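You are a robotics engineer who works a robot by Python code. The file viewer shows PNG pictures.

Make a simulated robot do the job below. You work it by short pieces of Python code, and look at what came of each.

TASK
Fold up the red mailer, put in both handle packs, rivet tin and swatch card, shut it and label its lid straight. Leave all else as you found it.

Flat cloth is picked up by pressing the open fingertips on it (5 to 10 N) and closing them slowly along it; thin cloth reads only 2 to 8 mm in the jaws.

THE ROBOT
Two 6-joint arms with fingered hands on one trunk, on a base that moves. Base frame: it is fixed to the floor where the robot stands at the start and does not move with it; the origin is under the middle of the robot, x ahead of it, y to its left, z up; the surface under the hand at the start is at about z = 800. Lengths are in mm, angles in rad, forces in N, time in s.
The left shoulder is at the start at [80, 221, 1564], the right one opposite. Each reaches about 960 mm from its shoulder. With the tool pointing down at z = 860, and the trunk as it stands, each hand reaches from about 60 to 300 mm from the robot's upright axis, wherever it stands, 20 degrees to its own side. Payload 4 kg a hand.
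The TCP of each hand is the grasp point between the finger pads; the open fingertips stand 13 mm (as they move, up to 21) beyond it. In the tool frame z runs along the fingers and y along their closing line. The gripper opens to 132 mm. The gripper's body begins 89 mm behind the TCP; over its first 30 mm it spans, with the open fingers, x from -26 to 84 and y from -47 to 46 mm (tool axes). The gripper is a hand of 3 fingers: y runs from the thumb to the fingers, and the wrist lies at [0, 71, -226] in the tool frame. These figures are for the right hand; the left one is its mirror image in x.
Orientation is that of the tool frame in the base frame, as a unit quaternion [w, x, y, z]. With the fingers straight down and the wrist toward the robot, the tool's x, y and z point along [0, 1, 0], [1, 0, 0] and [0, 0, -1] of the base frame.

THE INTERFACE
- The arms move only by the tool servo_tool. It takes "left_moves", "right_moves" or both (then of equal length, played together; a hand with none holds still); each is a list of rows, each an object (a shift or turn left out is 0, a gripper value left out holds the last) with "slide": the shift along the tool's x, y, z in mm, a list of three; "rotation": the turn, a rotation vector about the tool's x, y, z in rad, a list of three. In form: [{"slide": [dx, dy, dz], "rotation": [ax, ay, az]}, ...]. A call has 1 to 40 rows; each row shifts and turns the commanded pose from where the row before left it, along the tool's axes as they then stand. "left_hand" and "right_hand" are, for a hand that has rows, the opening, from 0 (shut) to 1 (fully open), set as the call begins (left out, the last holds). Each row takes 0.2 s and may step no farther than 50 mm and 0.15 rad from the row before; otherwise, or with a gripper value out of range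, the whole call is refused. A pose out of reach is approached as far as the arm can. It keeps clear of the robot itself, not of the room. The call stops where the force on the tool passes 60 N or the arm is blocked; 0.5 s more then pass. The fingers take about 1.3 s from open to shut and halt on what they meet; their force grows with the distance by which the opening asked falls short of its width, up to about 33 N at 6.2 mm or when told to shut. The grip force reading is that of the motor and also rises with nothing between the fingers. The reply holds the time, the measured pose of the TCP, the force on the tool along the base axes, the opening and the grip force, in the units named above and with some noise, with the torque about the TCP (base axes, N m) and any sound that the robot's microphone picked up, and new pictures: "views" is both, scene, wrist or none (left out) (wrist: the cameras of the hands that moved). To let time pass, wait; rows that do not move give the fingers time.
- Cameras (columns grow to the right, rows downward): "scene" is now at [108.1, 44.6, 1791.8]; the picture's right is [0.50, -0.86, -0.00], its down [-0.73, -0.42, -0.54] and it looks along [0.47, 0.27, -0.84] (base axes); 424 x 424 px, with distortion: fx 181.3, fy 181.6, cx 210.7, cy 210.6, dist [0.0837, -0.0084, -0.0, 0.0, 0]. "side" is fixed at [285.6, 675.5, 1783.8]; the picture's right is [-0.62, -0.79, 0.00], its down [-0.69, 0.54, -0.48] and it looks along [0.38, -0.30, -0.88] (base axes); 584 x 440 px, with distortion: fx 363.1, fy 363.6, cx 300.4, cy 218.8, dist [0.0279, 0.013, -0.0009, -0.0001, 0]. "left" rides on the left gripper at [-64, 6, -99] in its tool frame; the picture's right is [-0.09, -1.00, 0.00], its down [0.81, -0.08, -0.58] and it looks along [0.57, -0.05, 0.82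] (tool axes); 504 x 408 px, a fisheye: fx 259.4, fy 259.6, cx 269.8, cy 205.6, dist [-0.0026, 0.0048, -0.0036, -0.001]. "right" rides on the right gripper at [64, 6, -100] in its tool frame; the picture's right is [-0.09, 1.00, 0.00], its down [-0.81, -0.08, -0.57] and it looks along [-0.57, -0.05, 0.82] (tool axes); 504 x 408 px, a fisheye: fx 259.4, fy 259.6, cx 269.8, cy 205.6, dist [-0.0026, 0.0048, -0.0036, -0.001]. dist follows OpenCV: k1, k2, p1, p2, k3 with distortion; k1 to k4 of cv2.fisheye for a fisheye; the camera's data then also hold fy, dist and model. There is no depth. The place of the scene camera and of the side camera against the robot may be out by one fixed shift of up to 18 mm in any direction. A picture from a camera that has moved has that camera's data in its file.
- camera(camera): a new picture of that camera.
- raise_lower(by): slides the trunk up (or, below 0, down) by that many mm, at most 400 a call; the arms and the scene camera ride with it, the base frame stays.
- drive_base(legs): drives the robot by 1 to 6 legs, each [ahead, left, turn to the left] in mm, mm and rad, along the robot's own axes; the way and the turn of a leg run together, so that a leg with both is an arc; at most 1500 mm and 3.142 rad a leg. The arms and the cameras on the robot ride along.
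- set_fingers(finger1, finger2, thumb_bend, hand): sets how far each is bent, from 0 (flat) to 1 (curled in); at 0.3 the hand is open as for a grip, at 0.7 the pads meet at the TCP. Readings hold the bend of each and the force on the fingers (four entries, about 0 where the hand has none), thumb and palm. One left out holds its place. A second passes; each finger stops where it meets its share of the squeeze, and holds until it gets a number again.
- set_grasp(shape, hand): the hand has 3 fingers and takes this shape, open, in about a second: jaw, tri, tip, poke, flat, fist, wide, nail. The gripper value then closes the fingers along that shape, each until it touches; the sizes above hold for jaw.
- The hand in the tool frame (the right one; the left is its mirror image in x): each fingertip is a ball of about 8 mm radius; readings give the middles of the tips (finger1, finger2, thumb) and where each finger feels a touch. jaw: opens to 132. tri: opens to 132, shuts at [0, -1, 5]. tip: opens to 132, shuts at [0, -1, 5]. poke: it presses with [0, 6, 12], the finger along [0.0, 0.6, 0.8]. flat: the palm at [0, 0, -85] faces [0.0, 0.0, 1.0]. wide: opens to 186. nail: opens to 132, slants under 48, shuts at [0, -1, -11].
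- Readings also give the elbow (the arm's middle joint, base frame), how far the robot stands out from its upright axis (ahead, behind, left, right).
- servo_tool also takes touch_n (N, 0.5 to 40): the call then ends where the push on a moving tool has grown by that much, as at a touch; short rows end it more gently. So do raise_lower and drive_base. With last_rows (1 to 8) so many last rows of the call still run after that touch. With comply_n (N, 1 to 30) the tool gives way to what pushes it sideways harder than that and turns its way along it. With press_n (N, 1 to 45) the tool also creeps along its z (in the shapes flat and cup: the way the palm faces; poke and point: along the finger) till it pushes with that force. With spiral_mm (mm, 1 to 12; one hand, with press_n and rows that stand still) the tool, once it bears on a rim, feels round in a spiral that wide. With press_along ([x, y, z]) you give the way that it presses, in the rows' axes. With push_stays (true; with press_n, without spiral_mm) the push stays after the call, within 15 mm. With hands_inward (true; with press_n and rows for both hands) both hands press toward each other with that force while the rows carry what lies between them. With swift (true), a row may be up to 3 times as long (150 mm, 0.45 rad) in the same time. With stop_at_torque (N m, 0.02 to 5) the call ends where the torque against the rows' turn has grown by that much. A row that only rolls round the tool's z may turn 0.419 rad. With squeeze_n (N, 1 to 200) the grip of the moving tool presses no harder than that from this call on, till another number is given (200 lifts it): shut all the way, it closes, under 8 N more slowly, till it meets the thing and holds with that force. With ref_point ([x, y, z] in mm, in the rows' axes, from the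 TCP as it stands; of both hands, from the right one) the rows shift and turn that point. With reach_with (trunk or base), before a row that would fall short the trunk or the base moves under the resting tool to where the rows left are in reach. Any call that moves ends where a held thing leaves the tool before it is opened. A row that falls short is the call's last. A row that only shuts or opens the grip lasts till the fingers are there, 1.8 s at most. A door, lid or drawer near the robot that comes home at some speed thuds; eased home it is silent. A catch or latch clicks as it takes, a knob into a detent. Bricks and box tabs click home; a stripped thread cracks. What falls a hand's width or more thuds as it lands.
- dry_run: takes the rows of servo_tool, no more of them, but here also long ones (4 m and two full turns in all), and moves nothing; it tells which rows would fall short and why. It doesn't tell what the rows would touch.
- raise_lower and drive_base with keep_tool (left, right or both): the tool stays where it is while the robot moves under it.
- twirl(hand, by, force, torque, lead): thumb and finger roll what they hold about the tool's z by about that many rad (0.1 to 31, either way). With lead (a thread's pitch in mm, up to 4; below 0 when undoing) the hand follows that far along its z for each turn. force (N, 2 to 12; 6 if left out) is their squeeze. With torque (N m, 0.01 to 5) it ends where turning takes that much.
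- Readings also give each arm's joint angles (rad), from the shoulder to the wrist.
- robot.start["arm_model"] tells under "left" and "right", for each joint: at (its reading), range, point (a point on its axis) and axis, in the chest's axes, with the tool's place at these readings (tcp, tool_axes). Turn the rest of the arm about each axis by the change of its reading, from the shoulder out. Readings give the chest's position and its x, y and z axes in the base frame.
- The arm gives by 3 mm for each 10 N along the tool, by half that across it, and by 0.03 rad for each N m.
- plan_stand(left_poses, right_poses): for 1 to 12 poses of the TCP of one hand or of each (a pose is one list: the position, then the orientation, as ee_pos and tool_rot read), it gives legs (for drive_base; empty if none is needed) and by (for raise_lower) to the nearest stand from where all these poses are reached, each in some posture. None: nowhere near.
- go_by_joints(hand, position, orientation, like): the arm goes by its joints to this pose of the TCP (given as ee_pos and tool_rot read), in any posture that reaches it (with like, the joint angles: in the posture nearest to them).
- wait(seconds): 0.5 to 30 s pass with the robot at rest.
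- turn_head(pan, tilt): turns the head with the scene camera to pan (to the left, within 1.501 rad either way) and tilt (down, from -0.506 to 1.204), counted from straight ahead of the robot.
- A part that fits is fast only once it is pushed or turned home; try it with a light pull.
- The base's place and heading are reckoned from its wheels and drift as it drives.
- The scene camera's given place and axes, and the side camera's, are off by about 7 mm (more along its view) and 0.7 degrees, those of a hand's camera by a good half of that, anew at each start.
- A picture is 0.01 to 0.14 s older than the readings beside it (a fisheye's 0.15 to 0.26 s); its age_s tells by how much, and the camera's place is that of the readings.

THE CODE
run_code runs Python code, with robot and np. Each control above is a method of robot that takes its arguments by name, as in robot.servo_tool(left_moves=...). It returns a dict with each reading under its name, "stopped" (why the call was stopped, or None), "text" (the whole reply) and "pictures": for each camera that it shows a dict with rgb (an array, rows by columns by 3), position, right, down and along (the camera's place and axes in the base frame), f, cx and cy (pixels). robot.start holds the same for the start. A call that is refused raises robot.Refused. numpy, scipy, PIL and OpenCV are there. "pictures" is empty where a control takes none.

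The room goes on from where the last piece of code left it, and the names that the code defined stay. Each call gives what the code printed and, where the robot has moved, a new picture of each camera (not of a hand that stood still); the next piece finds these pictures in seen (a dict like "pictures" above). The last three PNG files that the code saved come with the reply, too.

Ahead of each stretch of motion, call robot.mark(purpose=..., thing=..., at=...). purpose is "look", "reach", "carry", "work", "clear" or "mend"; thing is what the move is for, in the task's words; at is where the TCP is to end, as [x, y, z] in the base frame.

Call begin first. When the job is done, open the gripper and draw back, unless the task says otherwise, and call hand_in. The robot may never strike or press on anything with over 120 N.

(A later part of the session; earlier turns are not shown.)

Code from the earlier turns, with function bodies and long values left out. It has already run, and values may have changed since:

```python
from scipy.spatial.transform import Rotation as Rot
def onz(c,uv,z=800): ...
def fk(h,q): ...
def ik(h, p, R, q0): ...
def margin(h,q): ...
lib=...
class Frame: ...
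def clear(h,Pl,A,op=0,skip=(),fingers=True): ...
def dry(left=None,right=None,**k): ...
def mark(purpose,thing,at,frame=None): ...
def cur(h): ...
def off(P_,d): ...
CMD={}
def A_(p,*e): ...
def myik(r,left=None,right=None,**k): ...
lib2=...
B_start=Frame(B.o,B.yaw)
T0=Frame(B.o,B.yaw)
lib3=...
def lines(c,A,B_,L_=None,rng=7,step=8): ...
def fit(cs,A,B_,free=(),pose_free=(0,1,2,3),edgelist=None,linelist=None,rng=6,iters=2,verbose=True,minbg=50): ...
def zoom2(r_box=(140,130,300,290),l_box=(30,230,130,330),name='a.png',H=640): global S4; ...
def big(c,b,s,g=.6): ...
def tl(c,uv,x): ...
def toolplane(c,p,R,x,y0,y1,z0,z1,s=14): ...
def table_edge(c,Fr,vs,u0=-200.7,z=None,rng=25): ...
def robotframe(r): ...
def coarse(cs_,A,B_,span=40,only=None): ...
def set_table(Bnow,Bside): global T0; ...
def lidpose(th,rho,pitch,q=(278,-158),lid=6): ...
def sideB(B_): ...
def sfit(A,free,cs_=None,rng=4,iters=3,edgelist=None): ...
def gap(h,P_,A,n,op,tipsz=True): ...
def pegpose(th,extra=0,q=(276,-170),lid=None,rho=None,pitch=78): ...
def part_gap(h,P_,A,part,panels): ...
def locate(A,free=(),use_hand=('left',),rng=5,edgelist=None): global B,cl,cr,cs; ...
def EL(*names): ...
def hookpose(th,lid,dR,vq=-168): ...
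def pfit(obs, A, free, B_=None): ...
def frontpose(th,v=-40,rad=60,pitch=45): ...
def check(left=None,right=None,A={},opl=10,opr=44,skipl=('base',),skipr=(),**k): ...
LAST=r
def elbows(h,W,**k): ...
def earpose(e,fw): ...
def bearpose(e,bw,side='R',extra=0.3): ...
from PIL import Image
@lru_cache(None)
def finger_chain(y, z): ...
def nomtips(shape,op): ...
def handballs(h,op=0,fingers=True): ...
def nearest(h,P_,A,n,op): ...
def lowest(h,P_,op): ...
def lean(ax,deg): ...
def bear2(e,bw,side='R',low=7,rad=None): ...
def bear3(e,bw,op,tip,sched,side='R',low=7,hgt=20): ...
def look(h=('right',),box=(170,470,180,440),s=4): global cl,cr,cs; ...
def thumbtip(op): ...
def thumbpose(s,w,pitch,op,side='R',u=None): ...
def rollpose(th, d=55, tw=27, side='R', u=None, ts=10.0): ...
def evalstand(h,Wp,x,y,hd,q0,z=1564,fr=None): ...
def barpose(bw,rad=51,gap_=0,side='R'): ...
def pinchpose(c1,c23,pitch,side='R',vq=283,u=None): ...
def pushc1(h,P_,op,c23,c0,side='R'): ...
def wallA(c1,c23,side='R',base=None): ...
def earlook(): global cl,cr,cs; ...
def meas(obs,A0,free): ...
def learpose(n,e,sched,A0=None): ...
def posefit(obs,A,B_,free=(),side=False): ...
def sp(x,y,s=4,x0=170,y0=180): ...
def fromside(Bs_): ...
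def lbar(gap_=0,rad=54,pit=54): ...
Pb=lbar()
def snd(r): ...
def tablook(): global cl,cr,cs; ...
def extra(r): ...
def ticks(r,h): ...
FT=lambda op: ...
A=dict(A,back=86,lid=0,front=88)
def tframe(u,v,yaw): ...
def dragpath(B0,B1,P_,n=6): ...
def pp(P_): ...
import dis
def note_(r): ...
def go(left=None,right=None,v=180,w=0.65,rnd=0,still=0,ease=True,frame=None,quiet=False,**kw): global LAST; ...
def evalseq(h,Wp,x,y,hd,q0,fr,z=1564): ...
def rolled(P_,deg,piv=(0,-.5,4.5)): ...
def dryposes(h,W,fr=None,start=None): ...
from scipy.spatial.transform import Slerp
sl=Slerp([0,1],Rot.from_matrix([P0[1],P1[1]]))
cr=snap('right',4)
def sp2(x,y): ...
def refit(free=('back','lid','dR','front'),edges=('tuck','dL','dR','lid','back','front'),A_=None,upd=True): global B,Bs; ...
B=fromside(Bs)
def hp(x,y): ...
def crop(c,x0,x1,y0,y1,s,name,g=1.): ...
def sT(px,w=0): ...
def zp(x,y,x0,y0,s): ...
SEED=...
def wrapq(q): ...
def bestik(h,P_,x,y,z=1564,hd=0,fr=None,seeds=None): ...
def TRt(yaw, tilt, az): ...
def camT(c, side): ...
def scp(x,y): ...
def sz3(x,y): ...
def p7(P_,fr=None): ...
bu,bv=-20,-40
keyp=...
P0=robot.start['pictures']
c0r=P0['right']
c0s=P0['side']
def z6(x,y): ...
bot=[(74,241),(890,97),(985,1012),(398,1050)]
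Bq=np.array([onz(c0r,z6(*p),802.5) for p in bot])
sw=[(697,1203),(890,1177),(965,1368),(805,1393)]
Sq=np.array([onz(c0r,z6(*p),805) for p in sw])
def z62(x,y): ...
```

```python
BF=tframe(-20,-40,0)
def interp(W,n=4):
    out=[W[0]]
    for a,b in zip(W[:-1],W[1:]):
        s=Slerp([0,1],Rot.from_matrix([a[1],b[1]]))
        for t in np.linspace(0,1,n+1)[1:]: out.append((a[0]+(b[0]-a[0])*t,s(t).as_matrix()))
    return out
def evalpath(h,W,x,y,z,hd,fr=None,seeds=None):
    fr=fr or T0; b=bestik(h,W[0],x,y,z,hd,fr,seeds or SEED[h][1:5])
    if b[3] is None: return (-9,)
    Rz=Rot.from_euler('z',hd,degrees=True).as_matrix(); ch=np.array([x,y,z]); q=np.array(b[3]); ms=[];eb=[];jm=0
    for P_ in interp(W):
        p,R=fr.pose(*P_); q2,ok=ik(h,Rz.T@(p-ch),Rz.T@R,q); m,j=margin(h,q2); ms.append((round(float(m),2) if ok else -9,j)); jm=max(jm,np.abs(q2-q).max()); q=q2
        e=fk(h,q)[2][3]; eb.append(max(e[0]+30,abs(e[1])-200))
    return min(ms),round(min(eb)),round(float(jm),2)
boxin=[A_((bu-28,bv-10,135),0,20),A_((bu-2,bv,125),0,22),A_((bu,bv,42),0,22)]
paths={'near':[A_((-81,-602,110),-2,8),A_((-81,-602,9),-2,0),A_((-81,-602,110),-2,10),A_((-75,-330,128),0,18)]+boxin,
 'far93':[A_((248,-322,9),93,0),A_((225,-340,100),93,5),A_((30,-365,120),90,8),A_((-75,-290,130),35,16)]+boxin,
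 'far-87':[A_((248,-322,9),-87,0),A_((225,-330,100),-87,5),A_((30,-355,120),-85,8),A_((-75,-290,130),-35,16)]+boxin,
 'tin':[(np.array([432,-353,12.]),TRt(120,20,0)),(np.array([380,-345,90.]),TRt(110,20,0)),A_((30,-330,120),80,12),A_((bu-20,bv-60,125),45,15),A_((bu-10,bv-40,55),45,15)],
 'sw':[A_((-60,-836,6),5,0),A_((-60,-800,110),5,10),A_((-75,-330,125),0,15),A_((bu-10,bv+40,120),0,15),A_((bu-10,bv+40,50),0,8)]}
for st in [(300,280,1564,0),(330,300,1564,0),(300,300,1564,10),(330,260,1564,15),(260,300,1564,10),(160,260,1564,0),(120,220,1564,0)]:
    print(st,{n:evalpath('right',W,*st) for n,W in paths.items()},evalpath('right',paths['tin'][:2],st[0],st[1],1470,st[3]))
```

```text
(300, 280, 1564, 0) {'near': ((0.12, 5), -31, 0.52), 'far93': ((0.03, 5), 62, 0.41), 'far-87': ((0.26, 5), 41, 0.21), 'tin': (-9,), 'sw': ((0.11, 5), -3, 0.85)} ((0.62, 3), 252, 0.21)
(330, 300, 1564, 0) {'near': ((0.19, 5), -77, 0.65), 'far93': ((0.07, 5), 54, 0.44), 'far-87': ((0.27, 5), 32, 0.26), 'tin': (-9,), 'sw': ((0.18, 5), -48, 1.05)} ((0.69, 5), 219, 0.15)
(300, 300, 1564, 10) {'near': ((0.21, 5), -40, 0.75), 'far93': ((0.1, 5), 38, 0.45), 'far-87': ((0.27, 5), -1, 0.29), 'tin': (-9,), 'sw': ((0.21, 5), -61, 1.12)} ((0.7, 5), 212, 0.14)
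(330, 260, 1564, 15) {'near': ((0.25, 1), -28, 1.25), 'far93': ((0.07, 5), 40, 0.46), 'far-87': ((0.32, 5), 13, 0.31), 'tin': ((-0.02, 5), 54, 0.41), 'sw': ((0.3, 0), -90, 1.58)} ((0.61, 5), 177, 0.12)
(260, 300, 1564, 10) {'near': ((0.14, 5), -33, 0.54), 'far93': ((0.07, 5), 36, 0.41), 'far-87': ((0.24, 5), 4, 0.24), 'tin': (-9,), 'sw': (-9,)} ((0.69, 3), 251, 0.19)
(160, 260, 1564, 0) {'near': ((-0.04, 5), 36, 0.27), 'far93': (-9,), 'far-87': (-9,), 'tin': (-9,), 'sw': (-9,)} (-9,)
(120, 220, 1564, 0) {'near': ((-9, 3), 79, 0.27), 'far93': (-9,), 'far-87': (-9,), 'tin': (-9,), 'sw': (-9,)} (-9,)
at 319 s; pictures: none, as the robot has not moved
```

```python
boxin2=[A_((bu-28,bv-10,135),180,-20),A_((bu-2,bv,125),180,-22),A_((bu,bv,42),180,-22)]
boxin2m=[A_((bu-28,bv-10,135),180,20),A_((bu-2,bv,125),180,22),A_((bu,bv,42),180,22)]
paths={'near0':[A_((-81,-602,110),-2,20),A_((-81,-602,9),-2,5),A_((-81,-602,120),-2,20),A_((-75,-330,128),0,22)]+boxin,
 'near180':[A_((-81,-602,110),178,0),A_((-81,-602,9),178,0),A_((-81,-602,110),178,0),A_((-75,-330,128),180,0)]+boxin2,
 'far-87>0':[A_((248,-322,9),-87,0),(np.array([225,-330,100.]),TRt(-87,10,0)),(np.array([30,-355,120.]),TRt(-85,15,0)),(np.array([-75,-290,130.]),TRt(-35,20,0))]+boxin,
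 'far-87>180':[A_((248,-322,9),-87,0),(np.array([225,-330,100.]),TRt(-87,10,0)),(np.array([30,-355,120.]),TRt(-90,10,0)),(np.array([-75,-290,130.]),TRt(-140,10,0))]+boxin2,
 'far93>180':[A_((248,-322,9),93,0),(np.array([225,-340,100.]),TRt(93,10,0)),(np.array([30,-365,120.]),TRt(100,10,0)),(np.array([-75,-290,130.]),TRt(145,10,0))]+boxin2,
 'tin':[(np.array([432,-353,12.]),TRt(240,20,0)),(np.array([380,-345,90.]),TRt(240,20,0)),(np.array([30,-330,120.]),TRt(240,15,0)),(np.array([bu-20,bv-60,125.]),TRt(240,10,0)),(np.array([bu-10,bv-40,55.]),TRt(240,10,0))],
 'sw0':[A_((-60,-836,6),5,0),A_((-60,-800,110),5,20),A_((-75,-330,125),0,22),A_((bu-10,bv+40,120),0,20),A_((bu-10,bv+40,50),0,12)],
 'sw180':[A_((-60,-836,6),185,0),A_((-60,-800,110),185,0),A_((-75,-330,125),200,0),A_((bu-10,bv+40,120),230,0),A_((bu-10,bv+40,50),230,0)]}
for st in [(200,300,1564,0),(200,300,1480,0),(230,300,1480,0),(200,300,1420,0),(230,260,1480,0),(170,260,1420,0),(230,340,1500,-10)]:
    print(st)
    print('    ',{n:evalpath('right',W,*st,seeds=SEED['right'][:5]) for n,W in paths.items()})
```

```text
(200, 300, 1564, 0)
     {'near0': ((0.15, 5), -13, 0.33), 'near180': ((-1.94, 6), -43, 0.58), 'far-87>0': (-9,), 'far-87>180': (-9,), 'far93>180': (-9,), 'tin': (-9,), 'sw0': (-9,), 'sw180': ((-0.38, 6), -38, 0.78)}
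(200, 300, 1480, 0)
     {'near0': ((-0.1, 5), -13, 0.36), 'near180': ((-1.66, 6), -47, 0.49), 'far-87>0': ((-0.04, 5), 24, 0.27), 'far-87>180': ((-1.66, 6), 23, 0.75), 'far93>180': ((0.29, 5), 60, 0.33), 'tin': (-9,), 'sw0': ((-0.08, 5), -3, 0.66), 'sw180': ((-0.34, 6), -41, 0.69)}
(230, 300, 1480, 0)
     {'near0': ((-0.07, 5), -28, 0.41), 'near180': ((-1.69, 6), -73, 0.61), 'far-87>0': ((-0.02, 5), 16, 0.27), 'far-87>180': ((-1.69, 6), 22, 0.77), 'far93>180': ((0.27, 5), 56, 0.22), 'tin': (-9,), 'sw0': ((-0.05, 5), -13, 0.75), 'sw180': ((-0.44, 6), -65, 0.86)}
(200, 300, 1420, 0)
     {'near0': ((-0.29, 5), -3, 0.39), 'near180': ((-1.49, 6), -44, 0.43), 'far-87>0': ((-0.2, 5), 32, 0.25), 'far-87>180': ((-1.49, 6), 23, 0.64), 'far93>180': ((0.16, 5), 56, 0.2), 'tin': (-9,), 'sw0': ((-0.27, 5), 0, 0.71), 'sw180': ((-0.32, 6), -39, 0.69)}
(230, 260, 1480, 0)
     {'near0': ((-0.06, 5), -22, 0.42), 'near180': ((-1.72, 6), -49, 0.67), 'far-87>0': ((0.01, 5), 32, 0.21), 'far-87>180': ((-1.72, 6), 30, 0.68), 'far93>180': ((0.18, 5), 57, 0.26), 'tin': (-9,), 'sw0': ((-0.05, 5), 7, 0.71), 'sw180': ((-0.53, 6), -16, 0.89)}
(170, 260, 1420, 0)
     {'near0': ((-0.32, 5), 17, 0.35), 'near180': ((-1.49, 6), -13, 0.37), 'far-87>0': ((-0.16, 5), 47, 0.23), 'far-87>180': ((-1.49, 6), 45, 0.49), 'far93>180': ((0.11, 5), 69, 0.32), 'tin': (-9,), 'sw0': ((-0.31, 5), 22, 0.61), 'sw180': ((-0.33, 6), 5, 0.58)}
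(230, 340, 1500, -10)
     {'near0': ((-0.05, 5), -1, 0.35), 'near180': ((-1.69, 6), -32, 0.51), 'far-87>0': (-9,), 'far-87>180': (-9,), 'far93>180': (-9,), 'tin': (-9,), 'sw0': (-9,), 'sw180': ((-0.25, 6), -26, 0.62)}
at 319 s; pictures: none, as the robot has not moved
```

```python
def tinpath(yaw,tilt): return [(np.array([432,-353,12.]),TRt(yaw,tilt,0)),(np.array([380,-345,90.]),TRt(yaw,tilt,0)),(np.array([30,-330,125.]),TRt(yaw,15,0)),(np.array([bu-20,bv-60,125.]),TRt(yaw,12,0)),(np.array([bu-10,bv-40,55.]),TRt(yaw,12,0))]
paths['near0']=[A_((-75,-602,110),-2,18),A_((-81,-602,9),-2,3),A_((-70,-602,120),-2,18),A_((-50,-330,128),0,20)]+boxin
paths['sw0']=[A_((-60,-836,6),5,0),A_((-55,-800,110),5,15),A_((-40,-330,125),0,18),A_((bu-10,bv+40,120),0,20),A_((bu-10,bv+40,50),0,12)]
for (x,y,hd) in [(180,260,0),(200,260,0),(180,220,0),(210,220,0),(190,230,8),(200,290,-8)]:
    o={}
    for n in ('near0','sw0','far93>180'):
        o[n]=max([(evalpath('right',paths[n],x,y,z,hd,seeds=SEED['right'][:4]),z) for z in ((1564,) if n!='far93>180' else (1500,1470,1440,1410))],key=lambda a:a[0][0] if isinstance(a[0][0],tuple) else (-9,0))
    o['tin']=max([(evalpath('right',tinpath(yw,tl),x,y,z,hd,seeds=SEED['right'][:3]),z,yw,tl) for z in (1470,1440,1400) for yw in (150,180) for tl in (25,35)],key=lambda a:a[0][0] if isinstance(a[0][0],tuple) else (-9,0))
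    print((x,y,hd),o)
```

```text
(180, 260, 0) {'near0': (((0.06, 5), 17, 0.28), 1564), 'sw0': ((-9,), 1564), 'far93>180': (((0.14, 5), 62, 0.36), 1440), 'tin': (((0.22, 6), 64, 0.98), 1400, 180, 35)}
(200, 260, 0) {'near0': (((0.08, 5), 14, 0.3), 1564), 'sw0': ((-9,), 1564), 'far93>180': (((0.19, 5), 59, 0.41), 1470), 'tin': (((0.24, 3), 65, 0.83), 1400, 180, 35)}
(180, 220, 0) {'near0': (((0.06, 5), 23, 0.28), 1564), 'sw0': (((-9, 3), 42, 0.59), 1564), 'far93>180': (((0.01, 5), 77, 0.31), 1410), 'tin': ((-9,), 1470, 150, 25)}
(210, 220, 0) {'near0': (((0.09, 5), -1, 0.31), 1564), 'sw0': (((-9, 3), 30, 0.52), 1564), 'far93>180': (((0.04, 5), 72, 0.27), 1440), 'tin': (((0.27, 3), 70, 0.35), 1400, 180, 25)}
(190, 230, 8) {'near0': (((0.1, 5), 1, 0.32), 1564), 'sw0': (((0.05, 5), 16, 0.53), 1564), 'far93>180': (((0.13, 5), 57, 0.29), 1470), 'tin': (((0.31, 4), 47, 0.62), 1440, 180, 35)}
(200, 290, -8) {'near0': (((0.06, 5), 31, 0.27), 1564), 'sw0': ((-9,), 1564), 'far93>180': (((0.19, 5), 67, 0.42), 1440), 'tin': ((-9,), 1470, 150, 25)}
at 319 s; pictures: none, as the robot has not moved
```

```python
boxin=[A_((bu-28,bv-10,135),0,22),A_((bu-2,bv,125),0,22),A_((bu,bv,42),0,22)]
paths['near0']=[A_((-75,-602,100),-2,20),A_((-81,-602,9),-2,4),A_((-75,-602,70),-2,12),A_((-70,-560,130),-2,23),A_((-55,-330,132),0,24)]+boxin
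for st in [(130,240,1564,0),(160,240,1564,0),(160,240,1585,0),(160,200,1564,0),(180,270,1564,0),(180,240,1564,0)]:
    print(st,evalpath('right',paths['near0'],*st,seeds=SEED['right'][:4]),[bestik('right',P_,*st,seeds=SEED['right'][1:4])[:3] for P_ in paths['near0']])
for st in [(250,310,1480,0),(280,300,1500,0),(280,270,1480,0),(300,310,1500,0)]:
    print(st,'far',evalpath('right',paths['far93>180'],*st,seeds=SEED['right'][:3]),'tin',[evalpath('right',tinpath(yw,tl),*st,seeds=SEED['right'][:3]) for yw,tl in ((150,25),(180,25),(150,35),(120,30))],'sw',evalpath('right',paths['sw0'][:2],*st))
for yaw,pit in ((-90,25),(-135,10),(-150,0)):
    P_=A_((-110,175,190),yaw,pit)
    print(yaw,pit,[bestik('left',P_,*st)[:3] for st in [(-36,454,1564),(60,350,1564),(160,240,1564),(280,300,1500),(180,370,1530),(80,447,1564)]])
```

```text
(130, 240, 1564, 0) ((0.1, 5), 44, 0.23) [(0.16, 5, 88), (0.2, 5, 168), (0.11, 5, 121), (0.11, 5, 61), (0.13, 5, 77), (0.29, 5, 196), (0.35, 5, 217), (0.4, 3, 251)]
(160, 240, 1564, 0) ((0.12, 5), 17, 0.23) [(0.17, 5, 65), (0.19, 5, 140), (0.12, 5, 95), (0.13, 5, 36), (0.14, 5, 54), (0.28, 5, 181), (0.33, 5, 199), (0.61, 3, 222)]
(160, 240, 1585, 0) ((0.18, 5), 20, 0.27) [(0.23, 5, 68), (0.26, 5, 150), (0.18, 5, 101), (0.19, 5, 38), (0.2, 5, 56), (0.34, 5, 182), (0.4, 5, 202), (0.34, 3, 240)]
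(160, 200, 1564, 0) ((-9, 3), 22, 0.27) [(0.16, 5, 47), (0.16, 5, 128), (0.1, 5, 81), (0.12, 5, 22), (0.15, 5, 75), (0.34, 5, 194), (0.41, 5, 213), (-9, None, None)]
(180, 270, 1564, 0) ((0.14, 5), 7, 0.25) [(0.19, 5, 66), (0.22, 5, 133), (0.15, 5, 93), (0.15, 5, 35), (0.15, 5, 60), (0.24, 5, 161), (0.29, 5, 178), (0.57, 5, 194)]
(180, 240, 1564, 0) ((0.13, 5), 6, 0.25) [(0.18, 5, 51), (0.19, 5, 122), (0.13, 5, 80), (0.14, 5, 19), (0.15, 5, 61), (0.28, 5, 171), (0.33, 5, 188), (0.63, 5, 207)]
(250, 310, 1480, 0) far ((0.28, 5), 59, 0.21) tin [(-9,), ((0.1, 6), 54, 1.87), (-9,), (-9,)] sw ((0.11, 5), 162, 0.21)
(280, 300, 1500, 0) far ((0.23, 5), 57, 0.22) tin [((0.17, 5), 68, 0.36), ((0.21, 6), 50, 1.36), ((0.17, 5), 55, 0.35), (-9,)] sw ((0.17, 5), 146, 0.21)
(280, 270, 1480, 0) far ((0.15, 5), 57, 0.19) tin [((0.13, 5), 79, 0.31), ((0.31, 6), 59, 0.57), ((0.13, 5), 67, 0.31), ((-0.16, 5), 63, 0.33)] sw ((0.09, 5), 137, 0.17)
(300, 310, 1500, 0) far ((0.16, 5), 63, 0.25) tin [((0.13, 5), 47, 0.3), ((0.16, 6), 43, 0.92), ((0.13, 5), 52, 0.3), ((-0.15, 5), 70, 0.3)] sw ((0.19, 5), 142, 0.2)
-90 25 [(0.23, 5, 154), (0.31, 5, 83), (0.41, 5, 79), (0.16, 3, 45), (0.27, 3, -17), (0.24, 5, 38)]
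-135 10 [(0.53, 5, 137), (0.47, 6, 48), (-0.09, 6, 38), (0.07, 3, 13), (0.21, 3, -31), (0.47, 3, 30)]
-150 0 [(0.63, 6, 100), (0.28, 6, 5), (0.19, 6, 18), (0.07, 3, 67), (0.18, 3, -35), (0.43, 3, 46)]
at 319 s; pictures: none, as the robot has not moved
```

```python
def unload(h,r=None):
    r=r or LAST
    p=np.array(r[h+'_ee_pos'],float); F=np.array(r[h+'_ft_force'],float); R=CMD[h][1]; z=R[:,2]
    Fz=(F@z)*z; CMD[h]=(p-0.3*Fz-0.15*(F-Fz),R)
    return B.inv((p,R))
ml=unload('left'); mr=unload('right'); print(pp(ml),pp(cur('left')),pp(mr),pp(cur('right')))
NST=np.array([140.,250]); FST=np.array([275.,295])
here=np.array(LAST['robot x, y, heading'][:2])
pN=T0.pose(*A_((-78,-602,128),-2,21)); ride=B.inv((pN[0]-np.r_[NST-here,0],pN[1]))
print(T0.inv(B.pose(*ride))[0])
Rup=[A_((0,-130,70),90,5,0),A_((-4,-131,122),88,10,0)]
DgL=dragpath(B,BF,ml)
parkT=A_((-25,235,165),-90,25)
print([bestik('left',parkT,*st)[:3] for st in [(-36,454,1564),(50,350,1564),(140,250,1564),(275,295,1490),(180,370,1530),(80,447,1564)]])
myik(LAST,left=[ml]+DgL,right=Rup+[ride])
print(dry(left=[ml]+DgL,right=Rup+[ride],rnd=10))
# right hand against the moving box
Pa=B.pose(*Rup[-1]); Pb=B.pose(*ride); sl=Slerp([0,1],Rot.from_matrix([Pa[1],Pb[1]])); Bk=B
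for t in np.linspace(0,1,7):
    yaw=Bk.yaw+(BF.yaw-Bk.yaw)*t; pg=Bk.w(ml[0])+(BF.w(ml[0])-Bk.w(ml[0]))*t
    B=Frame(pg-Rot.from_euler('z',yaw,degrees=True).as_matrix()@ml[0],yaw)
    print(round(t,2),clear('right',B.inv((Pa[0]+(Pb[0]-Pa[0])*t,sl(t).as_matrix())),A,46),T0.l(B.w([-90,-133,0])).round())
B=Bk
```

```text
([-4.1, 130.1, 30.5], 'y', [-0.0, -1.0, 0.05], 'z', [-0.0, -0.05, -1.0]) ([-4.3, 129.2, 22.7], 'y', [-0.0, -1.0, 0.05], 'z', [-0.0, -0.05, -1.0]) ([-0.7, -130.1, 29.1], 'y', [0.0, 1.0, 0.09], 'z', [0.0, 0.09, -1.0]) ([0.4, -129.8, 20.7], 'y', [0.0, 1.0, 0.09], 'z', [0.0, 0.09, -1.0])
[-243.2 -388.6  128. ]
[(0.39, 5, 238), (0.42, 5, 181), (0.48, 5, 153), (0.29, 5, 80), (0.33, 5, 74), (0.34, 5, 127)]
Traceback (most recent call last):
  File "code201", line 15, in <module>
    myik(LAST,left=[ml]+DgL,right=Rup+[ride])
    ~~~~^^^^^^^^^^^^^^^^^^^^^^^^^^^^^^^^^^^^^
  File "code13", line 3, in myik
    S=plan(left,right,**k); ch=np.array(r['chest position']); hd=np.degrees(r['robot x, y, heading'][2])
TypeError: interp() takes from 1 to 2 positional arguments but 3 were given
at 319 s; pictures: none, as the robot has not moved
```

```python
import types
def allnames(co):
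    s=set()
    for ins in dis.get_instructions(co):
        if ins.opname=='LOAD_GLOBAL': s.add(ins.argval)
    for c in co.co_consts:
        if isinstance(c,types.CodeType): s|=allnames(c)
    return s
use={}
for k,v in list(globals().items()):
    if isinstance(v,types.FunctionType) and v.__code__.co_filename.startswith('code'):
        for n in allnames(v.__code__):
            if n in globals(): use.setdefault(n,[]).append(k)
for n,u in sorted(use.items()):
    v=globals()[n]; print(n,type(v).__name__, v.__code__.co_filename if isinstance(v,types.FunctionType) else '',u[:5])
for f in use['interp']:
    print(f); ins=list(dis.get_instructions(globals()[f].__code__))
    for i,x in enumerate(ins):
        if x.argval=='interp': print('   ',[ (y.opname[:10],y.argrepr) for y in ins[i:i+22]])
```

```text
A dict  ['earpose', 'bearpose', 'bear2', 'bear3', 'wallA']
AM dict  ['fk', 'ik', 'margin', 'test']
B Frame  ['jpath', 'W_', 'along', 'tips_', 'sfit']
BAR ndarray  ['barpose']
BARJ ndarray  ['lbar']
B_start Frame  ['set_table', 'sideB', 'locate', 'fromside', 'sT']
Bs Frame  ['meas', 'refit']
CMD dict  ['go', 'jpath', 'along', 'dryposes', 'unload']
EL function code63 ['meas', 'refit']
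F ndarray  ['unpack', 'res']
Frame type  ['un', 'robotframe', 'coarse', 'set_table', 'sideB']
IDX list  ['ik', 'margin', 'wrapq']
Image module  ['save', 'ortho', 'crop', 'zoom2', 'look']
KEYS0 set  ['snd', 'extra']
LAST dict  ['check', 'elbows', 'unload']
LOG list  ['note_']
OPL int  ['learpose', 'lbar']
OUT list  ['EL']
PAN dict  ['coarse']
R ndarray  ['tl']
REF ndarray  ['bearpose']
Rot type  ['fk', 'ik', 'TR', 'test', 'q2R']
S0 dict  ['unpack']
S4 dict  ['zoom2']
SEED dict  ['bestik', 'evalpath']
SHAPE dict  ['handballs', 'gap', '_hb']
Slerp type  ['interp']
T0 Frame  ['sideB', 'locate', 'fromside', 'tframe', 'bestik']
TH6 ndarray  ['bear2']
THB ndarray  ['lidpose', 'hookpose', 'frontpose', 'earpose']
TIPC ndarray  ['learpose']
TR function code5 ['A_', 'W_', 'lidpose', 'pegpose', 'hookpose']
TRt function code191 ['tinpath']
U0 int  ['pinchpose', 'thumbpose']
allnames function code202 ['allnames']
avg function code2 ['zoom2']
bestik function code190 ['evalpath']
bu int  ['tinpath']
bv int  ['tinpath']
cams list  ['unpack', 'res']
cl dict  ['look', 'earlook', 'tablook']
clear function <string> ['check']
corr function code9 ['unpack']
cr dict  ['look', 'earlook', 'tablook']
cs dict  ['sfit', 'locate', 'look', 'earlook', 'meas']
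cur function <string> ['check']
cv2 module  ['save', 'ray', 'ortho', 'zoom2', 'big']
dis module  ['allnames']
extra function code145 ['note_']
finger_chain _lru_cache_wrapper  ['handballs']
fit function <string> ['sfit', 'locate', 'meas', 'refit']
fk function code5 ['test', 'jpath', 'elbows', 'evalstand', 'evalseq']
fromside function code123 ['refit']
gap function code58 ['pegpose', 'bearpose']
handballs function code90 ['gap', 'part_gap', 'nearest', 'lowest', 'pushc1']
hclear function <string> ['check']
ik function code5 ['test', 'elbows', 'evalstand', 'evalseq', 'bestik']
ikpath function <string> ['myik', 'jpath']
interp function code197 ['evalpath']
lean function code90 ['bear2', 'bear3', 'barpose', 'learpose', 'TRt']
lowest function code90 ['bear2', 'bear3']
margin function code5 ['test', 'evalstand', 'evalseq', 'bestik', 'evalpath']
myik function code13 ['check']
names list  ['unpack', 'res']
nearest function code90 ['bear2', 'bear3', 'barpose', 'learpose', 'lbar']
nomtips function code90 ['handballs']
note_ function code155 ['go']
np module  ['proj', 'ray', 'onplane', 'tri', 'ortho']
onplane function code2 ['tl']
onz function code2 ['sT']
p ndarray  ['tl']
part_gap function code59 ['hookpose']
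pdist function <string> ['gap', 'part_gap', 'nearest', 'pushc1']
pfit function code66 ['meas']
plan function <string> ['go', 'myik', 'check', 'elbows']
pose function code7 ['tips_']
ppt function <string> ['coarse', 'lidpose', 'pegpose', 'hookpose', 'pfit']
proj function code2 ['ortho', 'res', 'toolplane', 'table_edge', 'coarse']
ptf function <string> ['nearest']
px tuple  ['sd', 'sd2', 'lf', 'rt']
q2R function code7 ['pose']
ray function code2 ['onz', 'onplane', 'tri']
redness function <string> ['coarse']
robot Robot  ['avg', 'go', 'dryposes']
rows function <string> ['go', 'dryposes']
sample function <string> ['jpath']
seg function <string> ['handballs', '_hb']
show function <string> ['go']
sideB function code52 ['sfit', 'locate']
snap function <string> ['locate', 'look', 'earlook', 'tablook']
sp function code123 ['sp2']
sw list  ['thumbpose']
sync function <string> ['go']
thumbpose function code98 ['rollpose']
thumbtip function code98 ['thumbpose']
tipat function <string> ['lidpose', 'pegpose', 'hookpose', 'frontpose', 'earpose']
tips list  ['res']
types module  ['allnames']
unpack function code9 ['res']
wallA function code114 ['pinchpose', 'rollpose', 'pushc1']
wrapq function code190 ['bestik']
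zp function code189 ['scp', 'sz3', 'z6', 'z62']
evalpath
    [('LOAD_GLOBA', 'interp + NULL'), ('LOAD_FAST', 'W'), ('CALL', ''), ('GET_ITER', ''), ('FOR_ITER', 'to L7'), ('STORE_FAST', 'P_'), ('LOAD_FAST', 'fr'), ('LOAD_ATTR', 'pose'), ('PUSH_NULL', ''), ('LOAD_FAST', 'P_'), ('CALL_FUNCT', ''), ('UNPACK_SEQ', ''), ('STORE_FAST', 'p'), ('STORE_FAST', 'R'), ('LOAD_GLOBA', 'ik + NULL'), ('LOAD_FAST_', 'h, Rz'), ('LOAD_ATTR', 'T'), ('LOAD_FAST', 'p'), ('LOAD_FAST', 'ch'), ('BINARY_OP', '-'), ('BINARY_OP', '@'), ('LOAD_FAST', 'Rz')]
at 319 s; pictures: none, as the robot has not moved
```

```python
import os,re
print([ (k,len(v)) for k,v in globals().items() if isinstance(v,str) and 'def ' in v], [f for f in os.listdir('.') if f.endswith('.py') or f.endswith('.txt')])
use2={}
for k,v in list(globals().items()):
    if isinstance(v,types.FunctionType) and v.__code__.co_filename=='<string>':
        for n in allnames(v.__code__):
            if n in globals(): use2.setdefault(n,[]).append(k)
print({n:(type(globals()[n]).__name__, globals()[n].__code__.co_filename if isinstance(globals()[n],types.FunctionType) else '',u[:3]) for n,u in sorted(use2.items())})
```

```text
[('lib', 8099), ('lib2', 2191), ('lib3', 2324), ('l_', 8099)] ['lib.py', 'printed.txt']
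at 319 s; pictures: none, as the robot has not moved
```

```python
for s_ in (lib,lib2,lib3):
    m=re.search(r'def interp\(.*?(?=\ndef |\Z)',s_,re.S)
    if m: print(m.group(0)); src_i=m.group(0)
densify=interp
exec(src_i)
def evalpath(h,W,x,y,z,hd,fr=None,seeds=None):
    fr=fr or T0; b=bestik(h,W[0],x,y,z,hd,fr,seeds or SEED[h][1:5])
    if b[3] is None: return (-9,)
    Rz=Rot.from_euler('z',hd,degrees=True).as_matrix(); ch=np.array([x,y,z]); q=np.array(b[3]); ms=[];eb=[];jm=0
    for P_ in densify(W):
        p,R=fr.pose(*P_); q2,ok=ik(h,Rz.T@(p-ch),Rz.T@R,q); m,j=margin(h,q2); ms.append((round(float(m),2) if ok else -9,j)); jm=max(jm,np.abs(q2-q).max()); q=q2
        e=fk(h,q)[2][3]; eb.append(max(e[0]+30,abs(e[1])-200))
    return min(ms),round(min(eb)),round(float(jm),2)
def sw(s,w,side='R',u=0): return np.array([u,(-1 if side=='R' else 1)*(130.5+s),w],float)
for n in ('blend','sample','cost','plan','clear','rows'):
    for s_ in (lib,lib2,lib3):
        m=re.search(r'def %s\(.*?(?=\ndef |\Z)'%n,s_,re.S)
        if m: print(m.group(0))
myik(LAST,left=[ml]+DgL,right=Rup+[ride])
print(dry(left=[ml]+DgL,right=Rup+[ride],rnd=10))
Pa=B.pose(*Rup[-1]); Pb=B.pose(*ride); Bk=B
for t in np.linspace(0,1,7):
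    yaw=Bk.yaw+(BF.yaw-Bk.yaw)*t; pg=Bk.w(ml[0])+(BF.w(ml[0])-Bk.w(ml[0]))*t
    B=Frame(pg-Rot.from_euler('z',yaw,degrees=True).as_matrix()@ml[0],yaw)
    print(round(t,2),clear('right',B.inv(interp(Pa,Pb,t)),A,46),T0.l(B.w([-90,-133,0])).round())
B=Bk
```

```text
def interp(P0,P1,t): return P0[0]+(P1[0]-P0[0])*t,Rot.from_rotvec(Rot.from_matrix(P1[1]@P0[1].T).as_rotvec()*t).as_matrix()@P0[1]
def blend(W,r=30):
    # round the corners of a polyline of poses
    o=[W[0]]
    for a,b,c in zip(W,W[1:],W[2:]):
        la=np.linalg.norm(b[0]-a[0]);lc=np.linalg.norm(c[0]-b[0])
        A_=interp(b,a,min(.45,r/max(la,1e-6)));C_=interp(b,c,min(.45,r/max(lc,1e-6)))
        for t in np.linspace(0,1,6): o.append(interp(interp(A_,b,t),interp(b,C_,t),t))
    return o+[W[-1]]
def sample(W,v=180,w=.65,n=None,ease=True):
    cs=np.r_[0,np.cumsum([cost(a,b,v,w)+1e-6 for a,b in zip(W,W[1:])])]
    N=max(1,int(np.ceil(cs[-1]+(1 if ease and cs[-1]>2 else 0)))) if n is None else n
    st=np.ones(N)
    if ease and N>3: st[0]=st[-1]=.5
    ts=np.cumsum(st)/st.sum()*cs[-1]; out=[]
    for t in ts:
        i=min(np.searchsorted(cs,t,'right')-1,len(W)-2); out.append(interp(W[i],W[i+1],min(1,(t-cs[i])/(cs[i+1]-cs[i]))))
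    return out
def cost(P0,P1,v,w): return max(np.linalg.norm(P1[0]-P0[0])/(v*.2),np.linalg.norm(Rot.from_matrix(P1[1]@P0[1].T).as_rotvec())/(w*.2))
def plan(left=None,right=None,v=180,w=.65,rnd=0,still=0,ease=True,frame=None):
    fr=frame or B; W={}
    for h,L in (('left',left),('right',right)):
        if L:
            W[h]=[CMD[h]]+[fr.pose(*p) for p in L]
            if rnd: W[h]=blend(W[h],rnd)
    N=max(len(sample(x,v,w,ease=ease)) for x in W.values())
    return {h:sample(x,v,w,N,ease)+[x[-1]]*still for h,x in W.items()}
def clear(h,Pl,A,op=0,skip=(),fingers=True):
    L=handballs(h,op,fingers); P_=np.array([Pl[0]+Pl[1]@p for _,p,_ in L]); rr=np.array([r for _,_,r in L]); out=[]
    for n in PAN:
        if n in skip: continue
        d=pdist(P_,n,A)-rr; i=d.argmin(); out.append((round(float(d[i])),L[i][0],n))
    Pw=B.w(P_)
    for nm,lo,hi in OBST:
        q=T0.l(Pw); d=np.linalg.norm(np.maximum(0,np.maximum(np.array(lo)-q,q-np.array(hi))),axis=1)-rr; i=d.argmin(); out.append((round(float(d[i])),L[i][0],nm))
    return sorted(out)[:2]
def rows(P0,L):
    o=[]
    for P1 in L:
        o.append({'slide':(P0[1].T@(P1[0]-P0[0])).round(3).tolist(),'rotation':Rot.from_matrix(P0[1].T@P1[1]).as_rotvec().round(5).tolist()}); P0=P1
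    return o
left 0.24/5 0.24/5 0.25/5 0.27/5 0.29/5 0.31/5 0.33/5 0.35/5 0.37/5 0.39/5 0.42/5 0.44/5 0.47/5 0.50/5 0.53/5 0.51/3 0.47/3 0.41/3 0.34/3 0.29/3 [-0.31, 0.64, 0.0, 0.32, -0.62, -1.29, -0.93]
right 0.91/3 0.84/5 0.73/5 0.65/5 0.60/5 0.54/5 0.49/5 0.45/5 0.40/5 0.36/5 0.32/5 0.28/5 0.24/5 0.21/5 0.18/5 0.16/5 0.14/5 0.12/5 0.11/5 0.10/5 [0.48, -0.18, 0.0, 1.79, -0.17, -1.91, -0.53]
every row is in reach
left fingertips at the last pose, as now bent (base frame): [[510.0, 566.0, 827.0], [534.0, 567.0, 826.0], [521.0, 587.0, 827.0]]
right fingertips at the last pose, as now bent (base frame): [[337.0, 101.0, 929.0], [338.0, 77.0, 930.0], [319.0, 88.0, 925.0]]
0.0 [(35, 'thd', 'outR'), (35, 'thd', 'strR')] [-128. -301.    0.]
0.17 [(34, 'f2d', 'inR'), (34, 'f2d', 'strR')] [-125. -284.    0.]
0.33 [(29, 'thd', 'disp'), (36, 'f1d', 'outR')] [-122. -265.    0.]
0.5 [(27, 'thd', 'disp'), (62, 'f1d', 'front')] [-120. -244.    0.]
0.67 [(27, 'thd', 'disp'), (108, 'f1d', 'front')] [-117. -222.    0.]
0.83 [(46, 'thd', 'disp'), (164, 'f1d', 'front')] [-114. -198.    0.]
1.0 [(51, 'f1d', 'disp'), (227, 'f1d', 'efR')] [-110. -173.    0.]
at 319 s; pictures: scene, side
```

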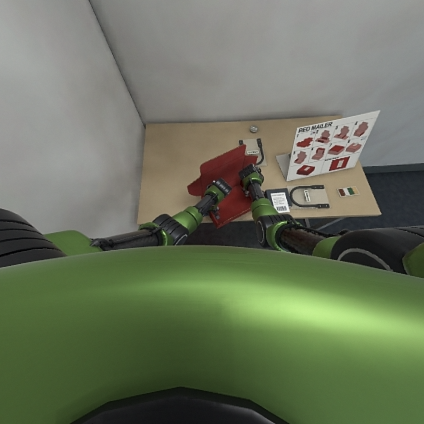

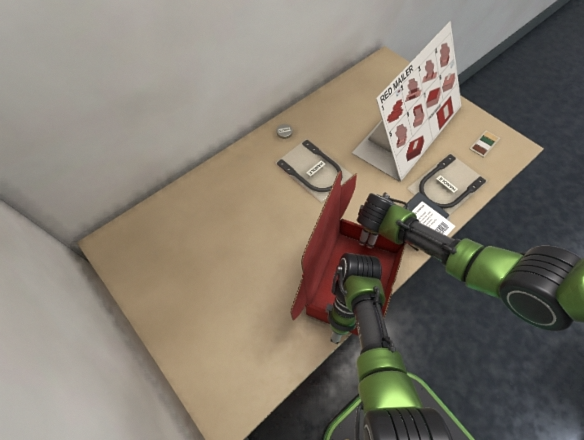

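```python
mark('clear','red mailer (right wall)',Rup[-1][0])
r=go(left=[ml],right=[mr],v=30,ease=False,right_hand=46/132,squeeze_n=20,quiet=True)
r=go(right=Rup,rnd=10,v=170)
ml=cur('left'); DgL=dragpath(B,BF,ml)
mark('carry','red mailer (onto the table, square)',DgL[-1][0])
r=go(left=DgL,right=[ride],rnd=10,v=150,w=.65)
look(box=(180,470,110,400))
```

```text
t 321.9 stopped: None {}
left uvw [ -2.3 129.5  32. ] ypr [-90.1   3.1  -0.9] cmd-meas [-1.8  0.7 -1.5] F [-1.4  2.4 10.6] op 16.8 gf 20.2 ff [7.5, 7.6, 0.1, 0.0, 17.6, 0.0]
right uvw [  -2.5 -130.3  118.7] ypr [87.8  9.2  0.6] cmd-meas [-1.5 -0.7  3.3] F [-1.1  0.4 -0.3] op 46.5 gf 0.1 ff [0.0, 0.0, 0.0, 0.0, 0.1, 0.0]
t 326.5 stopped: None {}
left uvw [177.9 167.6  30.1] ypr [-116.2    3.7   -0.6] cmd-meas [-1.   3.3  0.4] F [-7.6 -0.5 17.3] op 17.4 gf 19.6 ff [9.6, 9.6, 0.0, 0.0, 15.8, 0.0]
right uvw [-231.1 -157.6  128.2] ypr [-28.5  20.4  -0.7] cmd-meas [-1.1 -2.9 -0.2] F [ 0.1 -0.2 -0.1] op 46.5 gf 0.1 ff [0.0, 0.0, 0.0, 0.0, 0.1, 0.0]
at 326 s; pictures: scene, right, left, side, s.png, h.png
```

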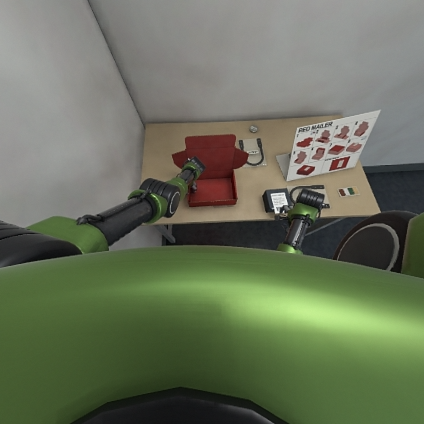

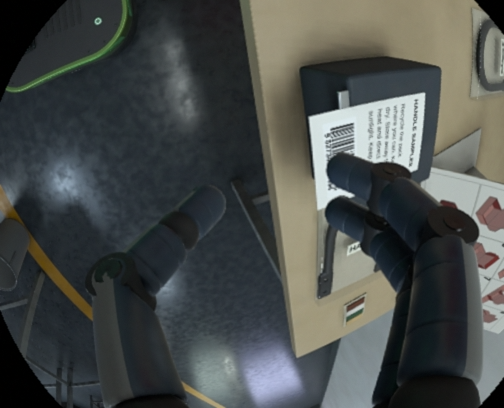

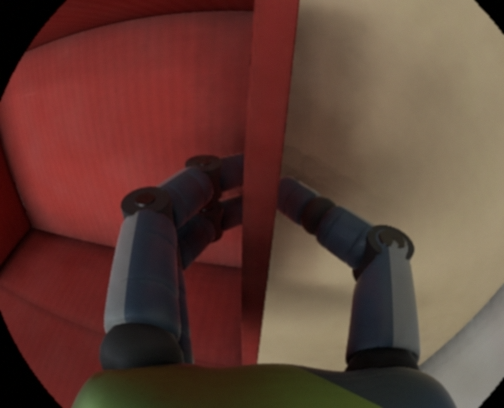

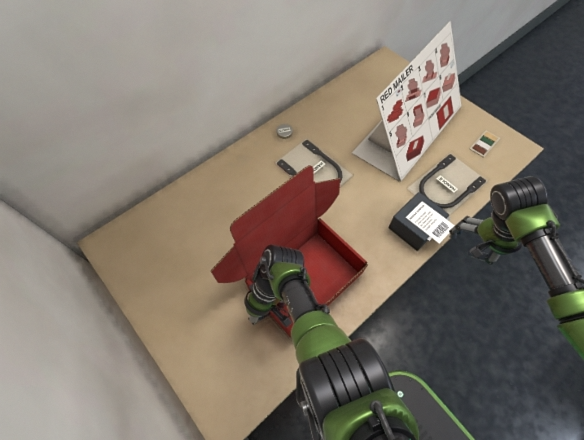

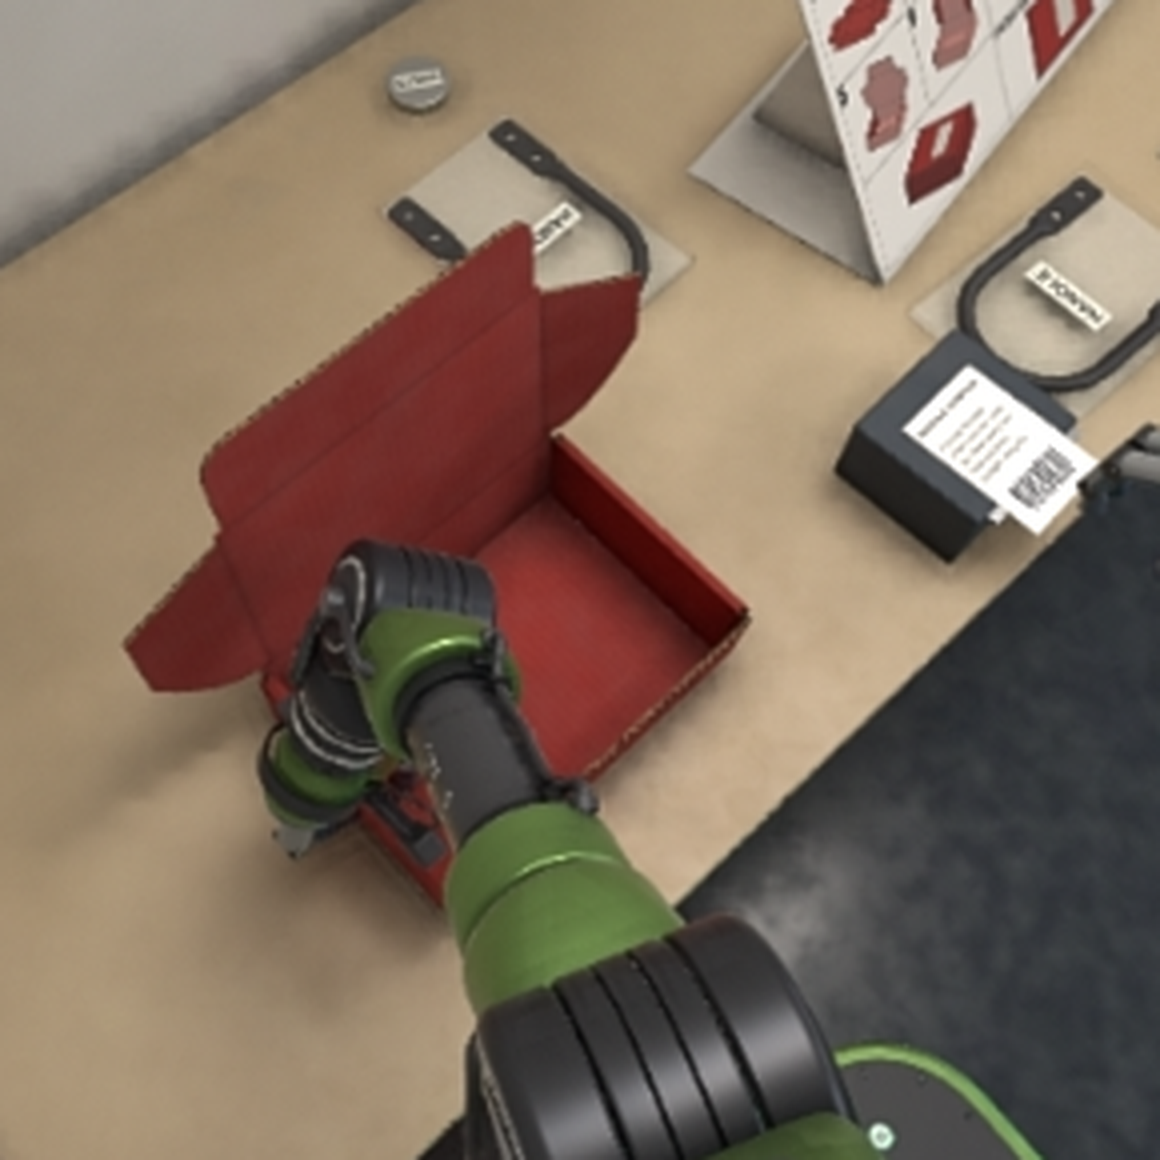

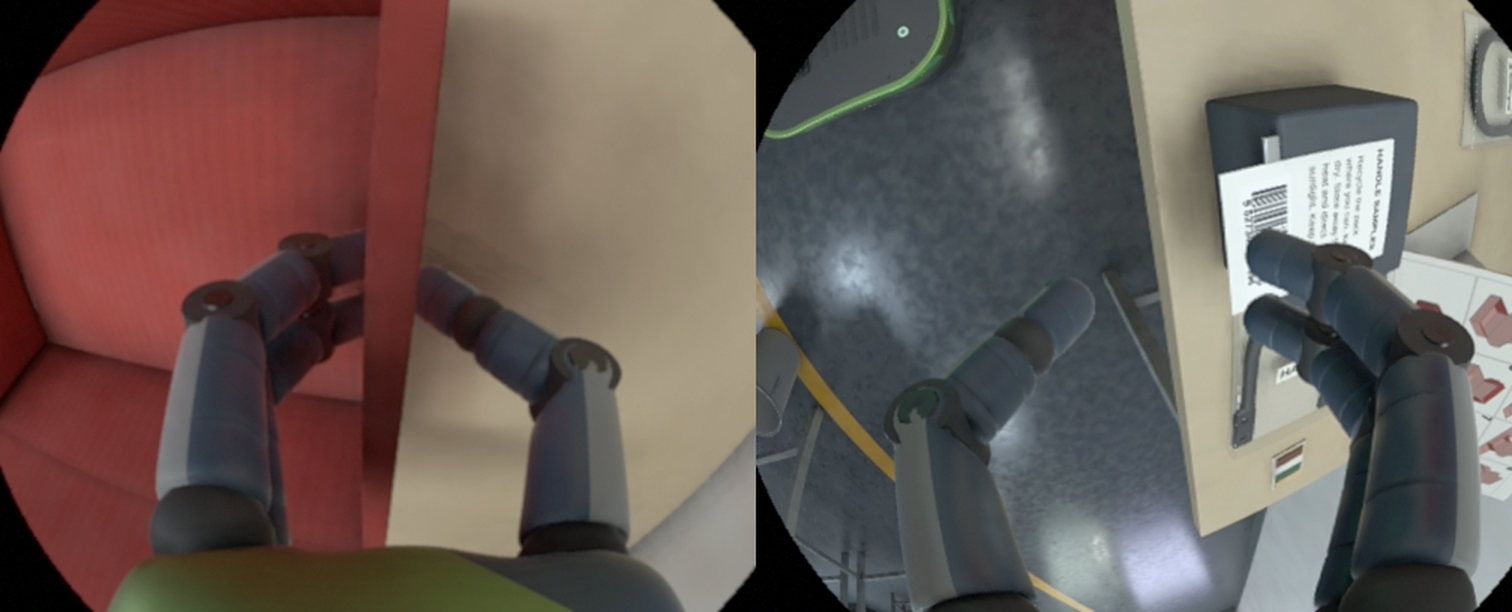

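```python
crLab=camT(cr,False)
Bs=sideB(BF); B=fromside(Bs)
A2,Bs2=refit(free=('back','lid','dR','front'))
print(T0.l(B.o),B.yaw-T0.yaw)
CMD['left']=B.pose(*off(cur('left'),(0,0,-6)))
c0=cur('left'); print(pp(c0))
Lup=[off(c0,(0,0,45)),A_((0,131,122),-90,8,0),B.inv(T0.pose(*parkT))]
check(Lup,None,A,46,46,rnd=15)
t=dry(left=Lup,rnd=15); assert 'every row' in t,t
mark('clear','red mailer (left wall)',Lup[-1][0])
r=go(left=[off(c0,(0,0,8))],v=30,ease=False,left_hand=46/132,quiet=True)
r=go(left=Lup,rnd=15,v=180)
look(box=(180,470,110,400))
```

```text
fit [(149, 0.15)] d [-0.4 -6.1  0. ] dyaw 1.24 {'back': 83.6, 'lid': 3.3, 'dR': 17.3, 'front': 90.1}
shift [-0.4 -6.1  0. ] 1.24
[-20.4 -46.1   0. ] 1.2411394587644367
([-0.8, 136.3, 24.5], 'y', [-0.02, -1.0, 0.05], 'z', [-0.0, -0.05, -1.0])
L [(9, 'f2d', 'inL'), (41, 'f1d', 'outL'), (80, 'f1m', 'dL'), (57, 'neck', 'wallL')]
hands (357, 'wrist', 'cam')
left 0.55/3 0.46/5 0.36/5 0.35/5 0.37/5 0.38/5 0.39/5 0.40/5 [0.17, 0.27, 0.0, 1.37, -0.26, -1.61, -1.71]
t 329.7 stopped: None {}
left uvw [  5.5 284.  165.3] ypr [-90.9  25.5  -0.9] cmd-meas [-4.1 -2.9 -0.3] F [-0.3  0.4  0.9] op 45.4 gf 0.1 ff [0.0, 0.0, 0.0, 0.0, 0.0, 0.0]
right uvw [-228.3 -333.6  126.6] ypr [-3.3 20.4 -0.7] cmd-meas [-1.9 -4.1  1.4] F [-0.6  0.2  0.2] op 46.5 gf 0.1 ff [0.1, 0.1, 0.1, 0.0, 0.0, 0.0]
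at 330 s; pictures: scene, left, side, s.png, h.png
```

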